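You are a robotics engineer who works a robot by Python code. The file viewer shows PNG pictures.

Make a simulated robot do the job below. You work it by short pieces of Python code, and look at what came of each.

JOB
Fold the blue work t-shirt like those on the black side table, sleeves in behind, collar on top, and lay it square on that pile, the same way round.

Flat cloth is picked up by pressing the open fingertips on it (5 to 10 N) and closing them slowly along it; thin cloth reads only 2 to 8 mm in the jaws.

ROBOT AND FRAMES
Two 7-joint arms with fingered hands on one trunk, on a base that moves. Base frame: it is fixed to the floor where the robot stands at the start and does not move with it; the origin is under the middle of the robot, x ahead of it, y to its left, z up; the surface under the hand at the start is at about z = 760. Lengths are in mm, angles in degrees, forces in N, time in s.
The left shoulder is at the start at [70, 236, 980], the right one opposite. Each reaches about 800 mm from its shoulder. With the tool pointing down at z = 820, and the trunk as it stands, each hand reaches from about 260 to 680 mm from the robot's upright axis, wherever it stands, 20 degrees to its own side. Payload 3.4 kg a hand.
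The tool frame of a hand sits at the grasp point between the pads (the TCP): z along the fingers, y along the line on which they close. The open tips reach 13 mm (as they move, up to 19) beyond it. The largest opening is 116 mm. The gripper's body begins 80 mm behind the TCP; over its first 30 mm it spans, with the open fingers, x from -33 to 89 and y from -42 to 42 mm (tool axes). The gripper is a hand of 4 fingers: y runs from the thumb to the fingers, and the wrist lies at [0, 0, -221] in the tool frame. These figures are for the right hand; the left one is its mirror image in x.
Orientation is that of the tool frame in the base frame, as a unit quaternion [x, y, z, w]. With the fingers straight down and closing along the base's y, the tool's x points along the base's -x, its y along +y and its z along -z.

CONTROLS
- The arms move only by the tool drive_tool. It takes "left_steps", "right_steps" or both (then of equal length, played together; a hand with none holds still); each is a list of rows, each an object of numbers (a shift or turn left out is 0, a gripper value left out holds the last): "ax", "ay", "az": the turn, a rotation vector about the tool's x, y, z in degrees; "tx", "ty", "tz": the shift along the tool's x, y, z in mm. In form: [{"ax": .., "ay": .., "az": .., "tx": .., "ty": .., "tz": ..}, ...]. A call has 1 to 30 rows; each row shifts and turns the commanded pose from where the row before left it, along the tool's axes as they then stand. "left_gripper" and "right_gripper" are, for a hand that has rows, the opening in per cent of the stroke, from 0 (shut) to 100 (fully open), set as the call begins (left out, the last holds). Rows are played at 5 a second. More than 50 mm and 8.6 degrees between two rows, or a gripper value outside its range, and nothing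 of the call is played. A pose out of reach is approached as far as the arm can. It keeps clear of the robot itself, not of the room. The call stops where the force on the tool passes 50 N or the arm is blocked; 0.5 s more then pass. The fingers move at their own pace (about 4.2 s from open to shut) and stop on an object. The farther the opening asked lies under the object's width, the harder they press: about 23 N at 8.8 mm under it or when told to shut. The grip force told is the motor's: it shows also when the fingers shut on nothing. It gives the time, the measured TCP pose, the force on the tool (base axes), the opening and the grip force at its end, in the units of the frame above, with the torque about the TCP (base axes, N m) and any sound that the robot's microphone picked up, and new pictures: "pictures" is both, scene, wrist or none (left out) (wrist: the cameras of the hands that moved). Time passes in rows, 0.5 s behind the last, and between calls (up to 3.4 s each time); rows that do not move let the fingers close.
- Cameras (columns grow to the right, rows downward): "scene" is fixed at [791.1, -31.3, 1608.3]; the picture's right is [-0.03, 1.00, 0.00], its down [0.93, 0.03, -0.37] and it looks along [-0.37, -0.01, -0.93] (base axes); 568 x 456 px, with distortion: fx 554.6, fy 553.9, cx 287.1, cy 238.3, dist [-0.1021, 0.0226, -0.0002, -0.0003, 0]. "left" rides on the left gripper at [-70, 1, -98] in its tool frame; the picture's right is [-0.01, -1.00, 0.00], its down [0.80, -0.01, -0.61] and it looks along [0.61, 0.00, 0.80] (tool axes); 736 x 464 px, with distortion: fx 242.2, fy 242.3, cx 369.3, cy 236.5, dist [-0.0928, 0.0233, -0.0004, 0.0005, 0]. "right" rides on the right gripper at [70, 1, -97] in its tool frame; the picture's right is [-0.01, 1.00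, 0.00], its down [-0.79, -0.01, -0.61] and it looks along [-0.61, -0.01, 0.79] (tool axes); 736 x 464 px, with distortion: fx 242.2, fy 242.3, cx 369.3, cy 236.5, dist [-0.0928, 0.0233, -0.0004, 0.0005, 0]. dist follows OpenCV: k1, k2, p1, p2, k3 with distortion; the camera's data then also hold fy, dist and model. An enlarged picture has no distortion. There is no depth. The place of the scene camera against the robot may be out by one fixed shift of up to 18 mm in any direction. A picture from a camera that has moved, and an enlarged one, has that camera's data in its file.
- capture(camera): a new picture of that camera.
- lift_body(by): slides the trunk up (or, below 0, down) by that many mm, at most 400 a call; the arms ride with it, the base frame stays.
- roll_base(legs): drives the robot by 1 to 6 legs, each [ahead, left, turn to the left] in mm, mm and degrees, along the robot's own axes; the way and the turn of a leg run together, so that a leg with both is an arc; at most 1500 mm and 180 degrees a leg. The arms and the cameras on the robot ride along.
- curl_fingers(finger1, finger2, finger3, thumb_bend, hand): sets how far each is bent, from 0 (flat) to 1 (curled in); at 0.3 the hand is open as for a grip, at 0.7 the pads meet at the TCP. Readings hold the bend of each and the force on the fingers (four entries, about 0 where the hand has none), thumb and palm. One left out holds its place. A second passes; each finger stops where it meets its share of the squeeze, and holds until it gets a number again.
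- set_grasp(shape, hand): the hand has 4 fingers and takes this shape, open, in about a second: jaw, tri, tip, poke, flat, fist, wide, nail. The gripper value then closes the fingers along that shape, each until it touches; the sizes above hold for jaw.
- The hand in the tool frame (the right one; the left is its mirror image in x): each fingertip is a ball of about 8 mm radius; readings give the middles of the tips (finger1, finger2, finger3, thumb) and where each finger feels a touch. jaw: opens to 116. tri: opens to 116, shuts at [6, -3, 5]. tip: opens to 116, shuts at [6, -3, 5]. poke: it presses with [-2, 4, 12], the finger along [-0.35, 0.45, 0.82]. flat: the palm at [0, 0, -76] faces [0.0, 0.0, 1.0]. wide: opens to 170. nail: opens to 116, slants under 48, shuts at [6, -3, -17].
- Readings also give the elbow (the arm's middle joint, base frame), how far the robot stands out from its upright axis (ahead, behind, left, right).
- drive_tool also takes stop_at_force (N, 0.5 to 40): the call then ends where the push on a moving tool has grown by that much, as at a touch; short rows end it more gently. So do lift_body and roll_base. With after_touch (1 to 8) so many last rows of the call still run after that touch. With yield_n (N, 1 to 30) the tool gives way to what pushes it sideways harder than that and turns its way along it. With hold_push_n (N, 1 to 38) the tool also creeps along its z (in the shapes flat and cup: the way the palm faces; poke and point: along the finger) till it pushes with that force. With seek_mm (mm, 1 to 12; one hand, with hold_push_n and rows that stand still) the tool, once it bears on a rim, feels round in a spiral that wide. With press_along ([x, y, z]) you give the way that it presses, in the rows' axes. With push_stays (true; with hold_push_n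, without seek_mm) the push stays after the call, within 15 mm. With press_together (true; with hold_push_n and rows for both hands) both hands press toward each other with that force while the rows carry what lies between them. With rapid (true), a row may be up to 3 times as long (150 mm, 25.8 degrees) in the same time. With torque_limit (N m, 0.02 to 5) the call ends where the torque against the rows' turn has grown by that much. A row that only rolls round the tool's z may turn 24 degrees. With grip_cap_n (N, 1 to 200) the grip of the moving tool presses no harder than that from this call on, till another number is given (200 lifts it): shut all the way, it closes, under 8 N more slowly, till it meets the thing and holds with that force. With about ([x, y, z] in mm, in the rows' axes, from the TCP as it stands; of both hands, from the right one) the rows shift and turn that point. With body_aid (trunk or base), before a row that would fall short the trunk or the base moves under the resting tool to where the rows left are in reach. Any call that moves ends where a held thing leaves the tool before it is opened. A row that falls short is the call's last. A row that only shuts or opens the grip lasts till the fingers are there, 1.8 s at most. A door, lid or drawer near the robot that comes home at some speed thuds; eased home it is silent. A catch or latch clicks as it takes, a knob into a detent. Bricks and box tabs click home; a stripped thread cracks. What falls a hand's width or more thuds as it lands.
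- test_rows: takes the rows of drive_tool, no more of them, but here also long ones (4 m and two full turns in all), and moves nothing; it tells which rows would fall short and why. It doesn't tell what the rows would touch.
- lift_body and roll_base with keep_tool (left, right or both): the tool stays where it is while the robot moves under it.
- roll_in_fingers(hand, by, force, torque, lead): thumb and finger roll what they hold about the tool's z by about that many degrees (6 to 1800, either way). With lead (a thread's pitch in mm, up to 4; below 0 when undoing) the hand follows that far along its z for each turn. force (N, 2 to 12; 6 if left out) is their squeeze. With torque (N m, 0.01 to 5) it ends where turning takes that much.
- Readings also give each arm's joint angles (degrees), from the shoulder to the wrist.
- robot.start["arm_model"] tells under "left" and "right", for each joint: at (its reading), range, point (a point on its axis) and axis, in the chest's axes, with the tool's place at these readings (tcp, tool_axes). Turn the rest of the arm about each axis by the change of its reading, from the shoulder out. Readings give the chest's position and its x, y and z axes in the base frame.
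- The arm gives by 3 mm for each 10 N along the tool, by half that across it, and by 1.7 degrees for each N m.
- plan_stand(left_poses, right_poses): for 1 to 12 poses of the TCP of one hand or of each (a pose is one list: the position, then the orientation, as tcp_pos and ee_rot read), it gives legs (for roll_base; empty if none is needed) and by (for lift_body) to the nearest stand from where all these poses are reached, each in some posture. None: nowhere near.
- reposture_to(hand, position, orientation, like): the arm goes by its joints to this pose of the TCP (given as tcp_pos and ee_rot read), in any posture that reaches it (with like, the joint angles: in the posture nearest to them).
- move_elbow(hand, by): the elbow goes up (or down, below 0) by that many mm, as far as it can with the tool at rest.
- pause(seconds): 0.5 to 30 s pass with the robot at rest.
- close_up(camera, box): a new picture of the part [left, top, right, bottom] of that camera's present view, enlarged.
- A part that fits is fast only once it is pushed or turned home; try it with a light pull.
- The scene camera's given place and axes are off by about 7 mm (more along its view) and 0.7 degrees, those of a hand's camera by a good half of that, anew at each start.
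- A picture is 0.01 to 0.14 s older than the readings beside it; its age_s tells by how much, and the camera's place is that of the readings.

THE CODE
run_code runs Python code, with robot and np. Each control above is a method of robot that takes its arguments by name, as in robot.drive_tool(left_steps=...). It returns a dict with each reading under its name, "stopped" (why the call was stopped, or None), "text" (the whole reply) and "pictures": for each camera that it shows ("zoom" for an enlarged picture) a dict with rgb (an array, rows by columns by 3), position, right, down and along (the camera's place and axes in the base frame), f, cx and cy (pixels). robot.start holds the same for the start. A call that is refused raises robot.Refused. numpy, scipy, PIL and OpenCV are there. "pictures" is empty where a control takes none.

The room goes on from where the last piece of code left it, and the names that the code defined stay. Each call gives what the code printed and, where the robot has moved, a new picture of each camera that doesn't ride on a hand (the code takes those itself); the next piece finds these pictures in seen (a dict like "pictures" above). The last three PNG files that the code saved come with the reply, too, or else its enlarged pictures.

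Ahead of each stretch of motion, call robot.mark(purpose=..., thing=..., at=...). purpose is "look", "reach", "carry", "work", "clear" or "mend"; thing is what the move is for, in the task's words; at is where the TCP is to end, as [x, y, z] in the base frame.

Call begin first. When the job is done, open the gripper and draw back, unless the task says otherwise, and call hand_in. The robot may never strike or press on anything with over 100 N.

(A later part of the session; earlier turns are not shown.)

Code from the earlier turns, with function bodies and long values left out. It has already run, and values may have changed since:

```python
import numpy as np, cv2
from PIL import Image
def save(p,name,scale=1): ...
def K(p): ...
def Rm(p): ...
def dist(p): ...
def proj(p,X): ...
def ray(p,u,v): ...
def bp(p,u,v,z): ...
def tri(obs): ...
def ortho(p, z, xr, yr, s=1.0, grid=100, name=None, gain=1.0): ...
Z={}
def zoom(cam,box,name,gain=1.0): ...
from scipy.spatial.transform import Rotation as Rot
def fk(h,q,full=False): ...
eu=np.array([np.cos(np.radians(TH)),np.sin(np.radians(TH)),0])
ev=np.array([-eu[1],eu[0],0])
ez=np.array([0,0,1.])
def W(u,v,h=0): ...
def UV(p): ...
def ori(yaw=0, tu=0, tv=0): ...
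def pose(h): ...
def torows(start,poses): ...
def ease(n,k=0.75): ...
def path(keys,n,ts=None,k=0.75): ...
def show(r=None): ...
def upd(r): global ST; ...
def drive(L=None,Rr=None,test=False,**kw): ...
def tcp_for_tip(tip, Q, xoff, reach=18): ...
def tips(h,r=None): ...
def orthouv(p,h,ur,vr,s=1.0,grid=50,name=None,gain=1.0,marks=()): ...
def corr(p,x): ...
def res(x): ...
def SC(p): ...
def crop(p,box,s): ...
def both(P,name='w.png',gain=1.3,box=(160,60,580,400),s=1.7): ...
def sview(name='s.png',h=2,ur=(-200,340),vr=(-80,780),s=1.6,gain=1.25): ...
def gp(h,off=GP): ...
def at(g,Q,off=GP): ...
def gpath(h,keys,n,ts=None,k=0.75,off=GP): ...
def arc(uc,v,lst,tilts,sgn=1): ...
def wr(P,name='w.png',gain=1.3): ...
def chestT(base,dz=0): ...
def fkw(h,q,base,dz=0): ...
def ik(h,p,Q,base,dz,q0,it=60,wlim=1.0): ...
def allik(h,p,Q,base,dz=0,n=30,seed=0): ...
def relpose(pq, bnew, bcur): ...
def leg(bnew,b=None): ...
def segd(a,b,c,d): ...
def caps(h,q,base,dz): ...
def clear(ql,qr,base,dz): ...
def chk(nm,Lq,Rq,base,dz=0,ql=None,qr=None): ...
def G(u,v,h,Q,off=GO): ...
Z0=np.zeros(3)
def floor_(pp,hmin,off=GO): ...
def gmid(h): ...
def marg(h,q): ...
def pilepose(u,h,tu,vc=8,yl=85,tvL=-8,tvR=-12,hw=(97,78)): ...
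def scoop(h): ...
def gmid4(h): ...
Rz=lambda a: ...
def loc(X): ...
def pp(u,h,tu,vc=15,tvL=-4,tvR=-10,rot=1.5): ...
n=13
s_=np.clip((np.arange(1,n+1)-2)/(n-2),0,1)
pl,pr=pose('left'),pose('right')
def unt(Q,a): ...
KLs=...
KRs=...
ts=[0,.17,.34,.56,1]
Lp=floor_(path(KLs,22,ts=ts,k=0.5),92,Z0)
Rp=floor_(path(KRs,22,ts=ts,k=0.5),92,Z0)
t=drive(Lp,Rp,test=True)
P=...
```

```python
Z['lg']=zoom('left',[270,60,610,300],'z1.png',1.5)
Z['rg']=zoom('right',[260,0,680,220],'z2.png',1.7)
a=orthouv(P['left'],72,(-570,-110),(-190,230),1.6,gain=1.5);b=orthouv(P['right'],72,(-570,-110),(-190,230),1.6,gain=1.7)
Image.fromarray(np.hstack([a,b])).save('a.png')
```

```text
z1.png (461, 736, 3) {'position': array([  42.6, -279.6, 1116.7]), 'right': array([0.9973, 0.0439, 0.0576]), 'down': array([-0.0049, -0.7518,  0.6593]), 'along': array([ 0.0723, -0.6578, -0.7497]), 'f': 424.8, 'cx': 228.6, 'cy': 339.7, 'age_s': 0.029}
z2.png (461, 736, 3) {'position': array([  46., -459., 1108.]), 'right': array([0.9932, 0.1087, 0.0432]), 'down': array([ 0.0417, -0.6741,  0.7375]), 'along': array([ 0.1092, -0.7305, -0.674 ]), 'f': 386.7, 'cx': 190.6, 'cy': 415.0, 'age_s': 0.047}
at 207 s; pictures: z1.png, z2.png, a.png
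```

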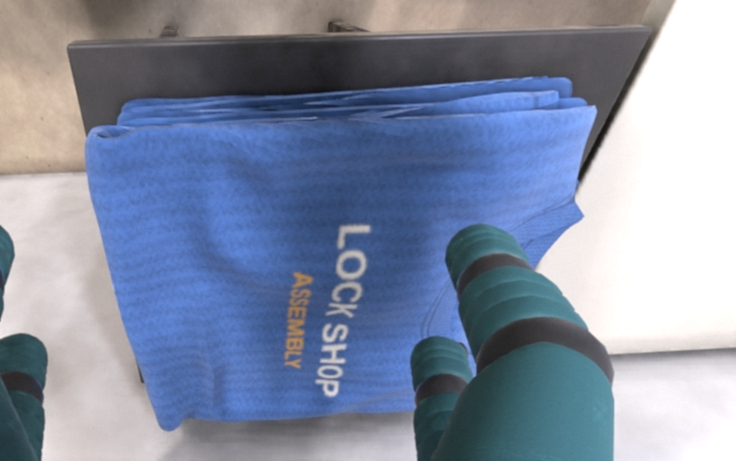

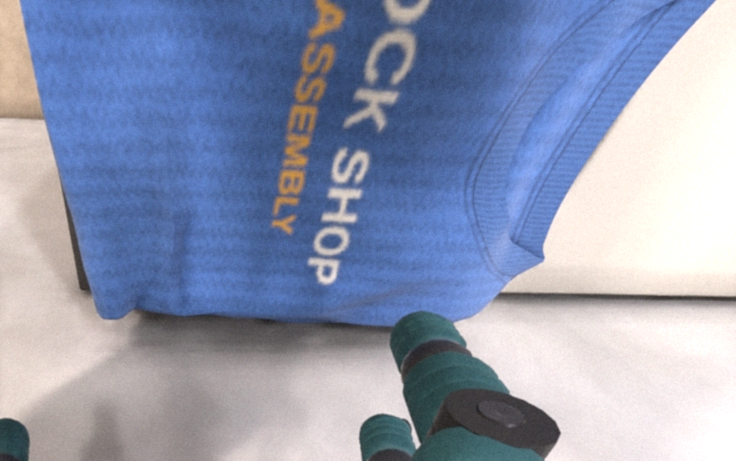

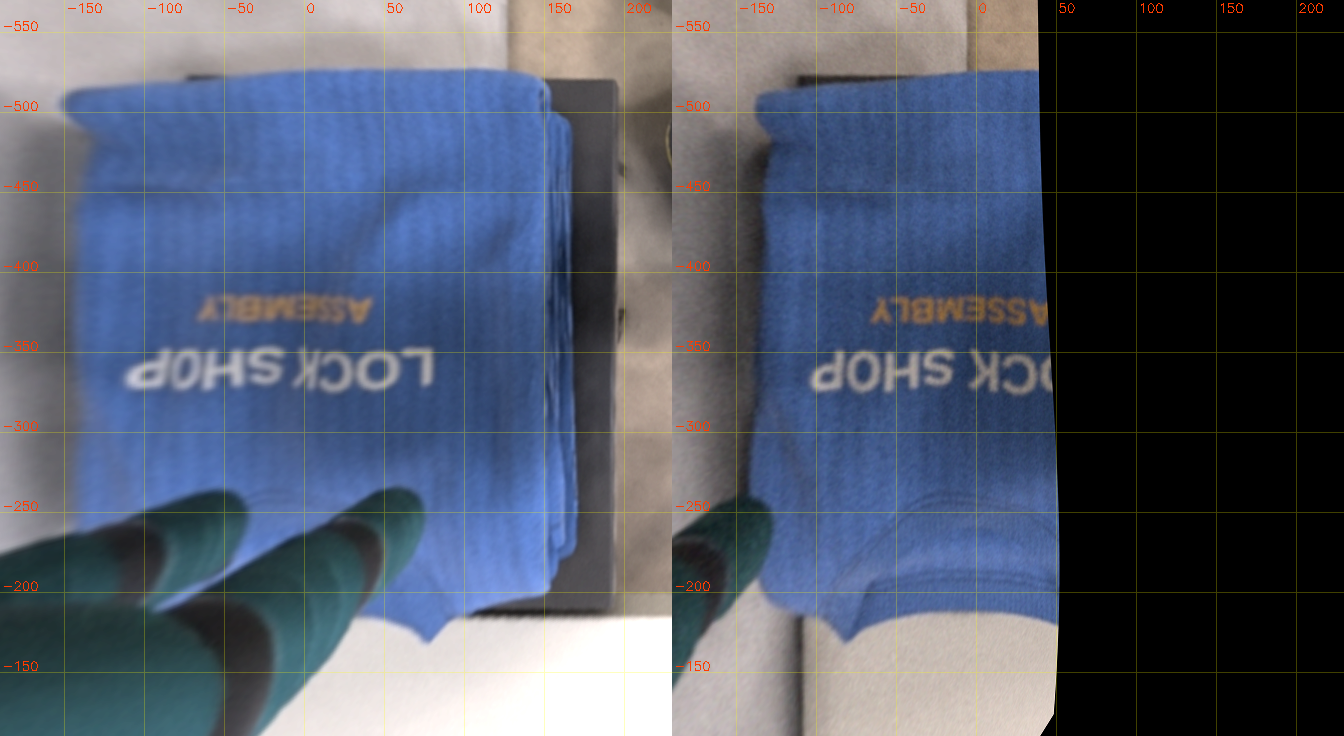

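```python
lg,rg,sg=Z['lg'],Z['rg'],SC(Z['sg'])
for nm,o in {'collar tip robot side':[(lg,584,216),(sg,205,370)],'shoulder robot side':[(lg,596,107),(sg,321,305)],
 'collar tip wall side':[(rg,544,261),(sg,-3,366)],'fold corner wall':[(lg,168,430),(rg,110,320)],
 'L corner':[(lg,340,227),(sg,236,129)],'S':[(lg,335,333),(rg,350,165),(sg,96,147)],'Y':[(lg,291,364),(rg,281,228),(sg,63,112)]}.items():
    X,e=tri(o);print(nm,UV(X),np.round(e,1))
print('fold corner robot side',UV(bp(lg,88,135,760+64)),'fold mid',UV(bp(lg,112,290,760+64)))
r=robot.capture(camera='scene');save(r['pictures']['scene'],'scene.png',2)
```

```text
collar tip robot side [-155.    71.5   59.4] [0.7 0.7]
shoulder robot side [-198.4  153.    69.7] [1.5 1.5]
collar tip wall side [-162.5  -79.9   65.1] [5. 5.]
fold corner wall [-500.8 -126.6   90.9] [0.9 0.9]
L corner [-353.4   80.1   76.3] [0.3 0.3]
S [-342.   -23.3   75.7] [0.8 0.9 1.6]
Y [-378.3  -58.7   75. ] [0.4 2.6 2.4]
fold corner robot side [-521.5  146.2   64. ] fold mid [-530.5   27.9   64. ]
at 207 s; pictures: scene.png
```

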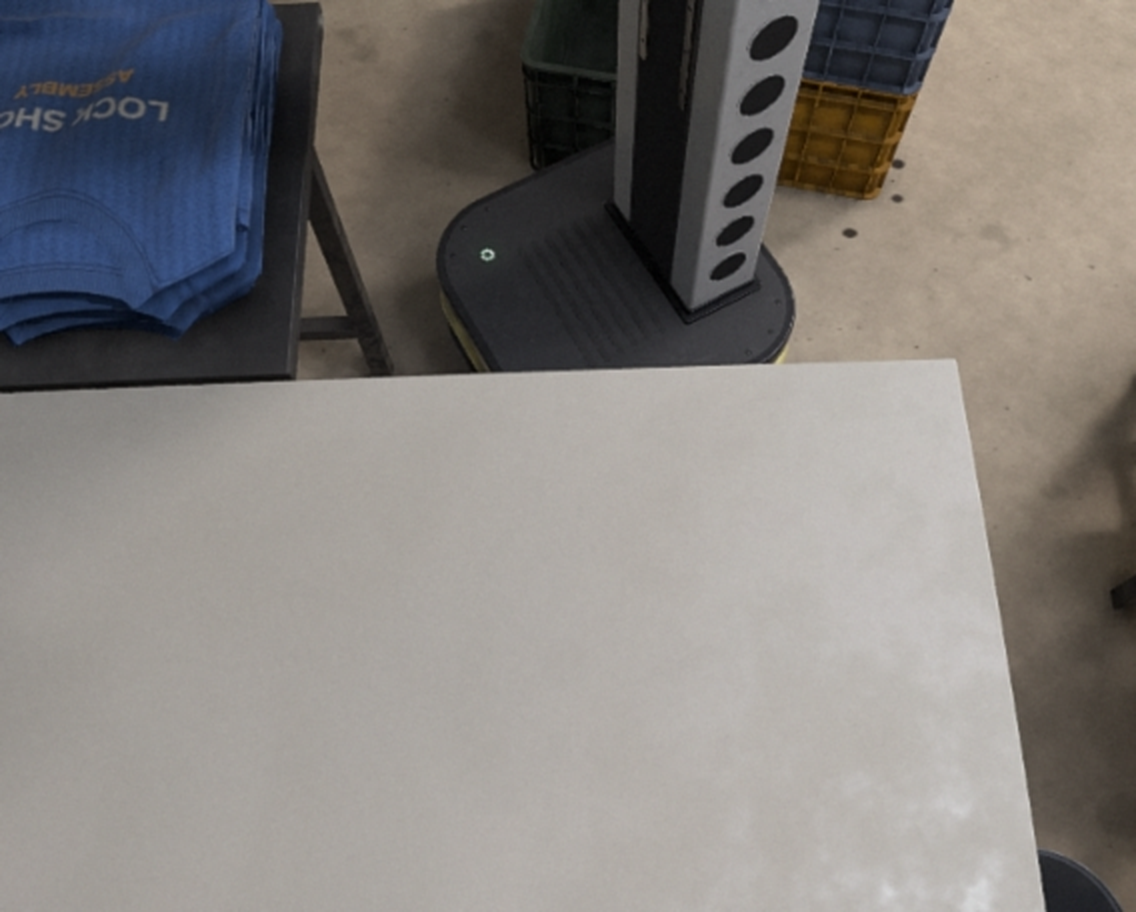

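Request:
hand_in()

```text
Handed in.
```

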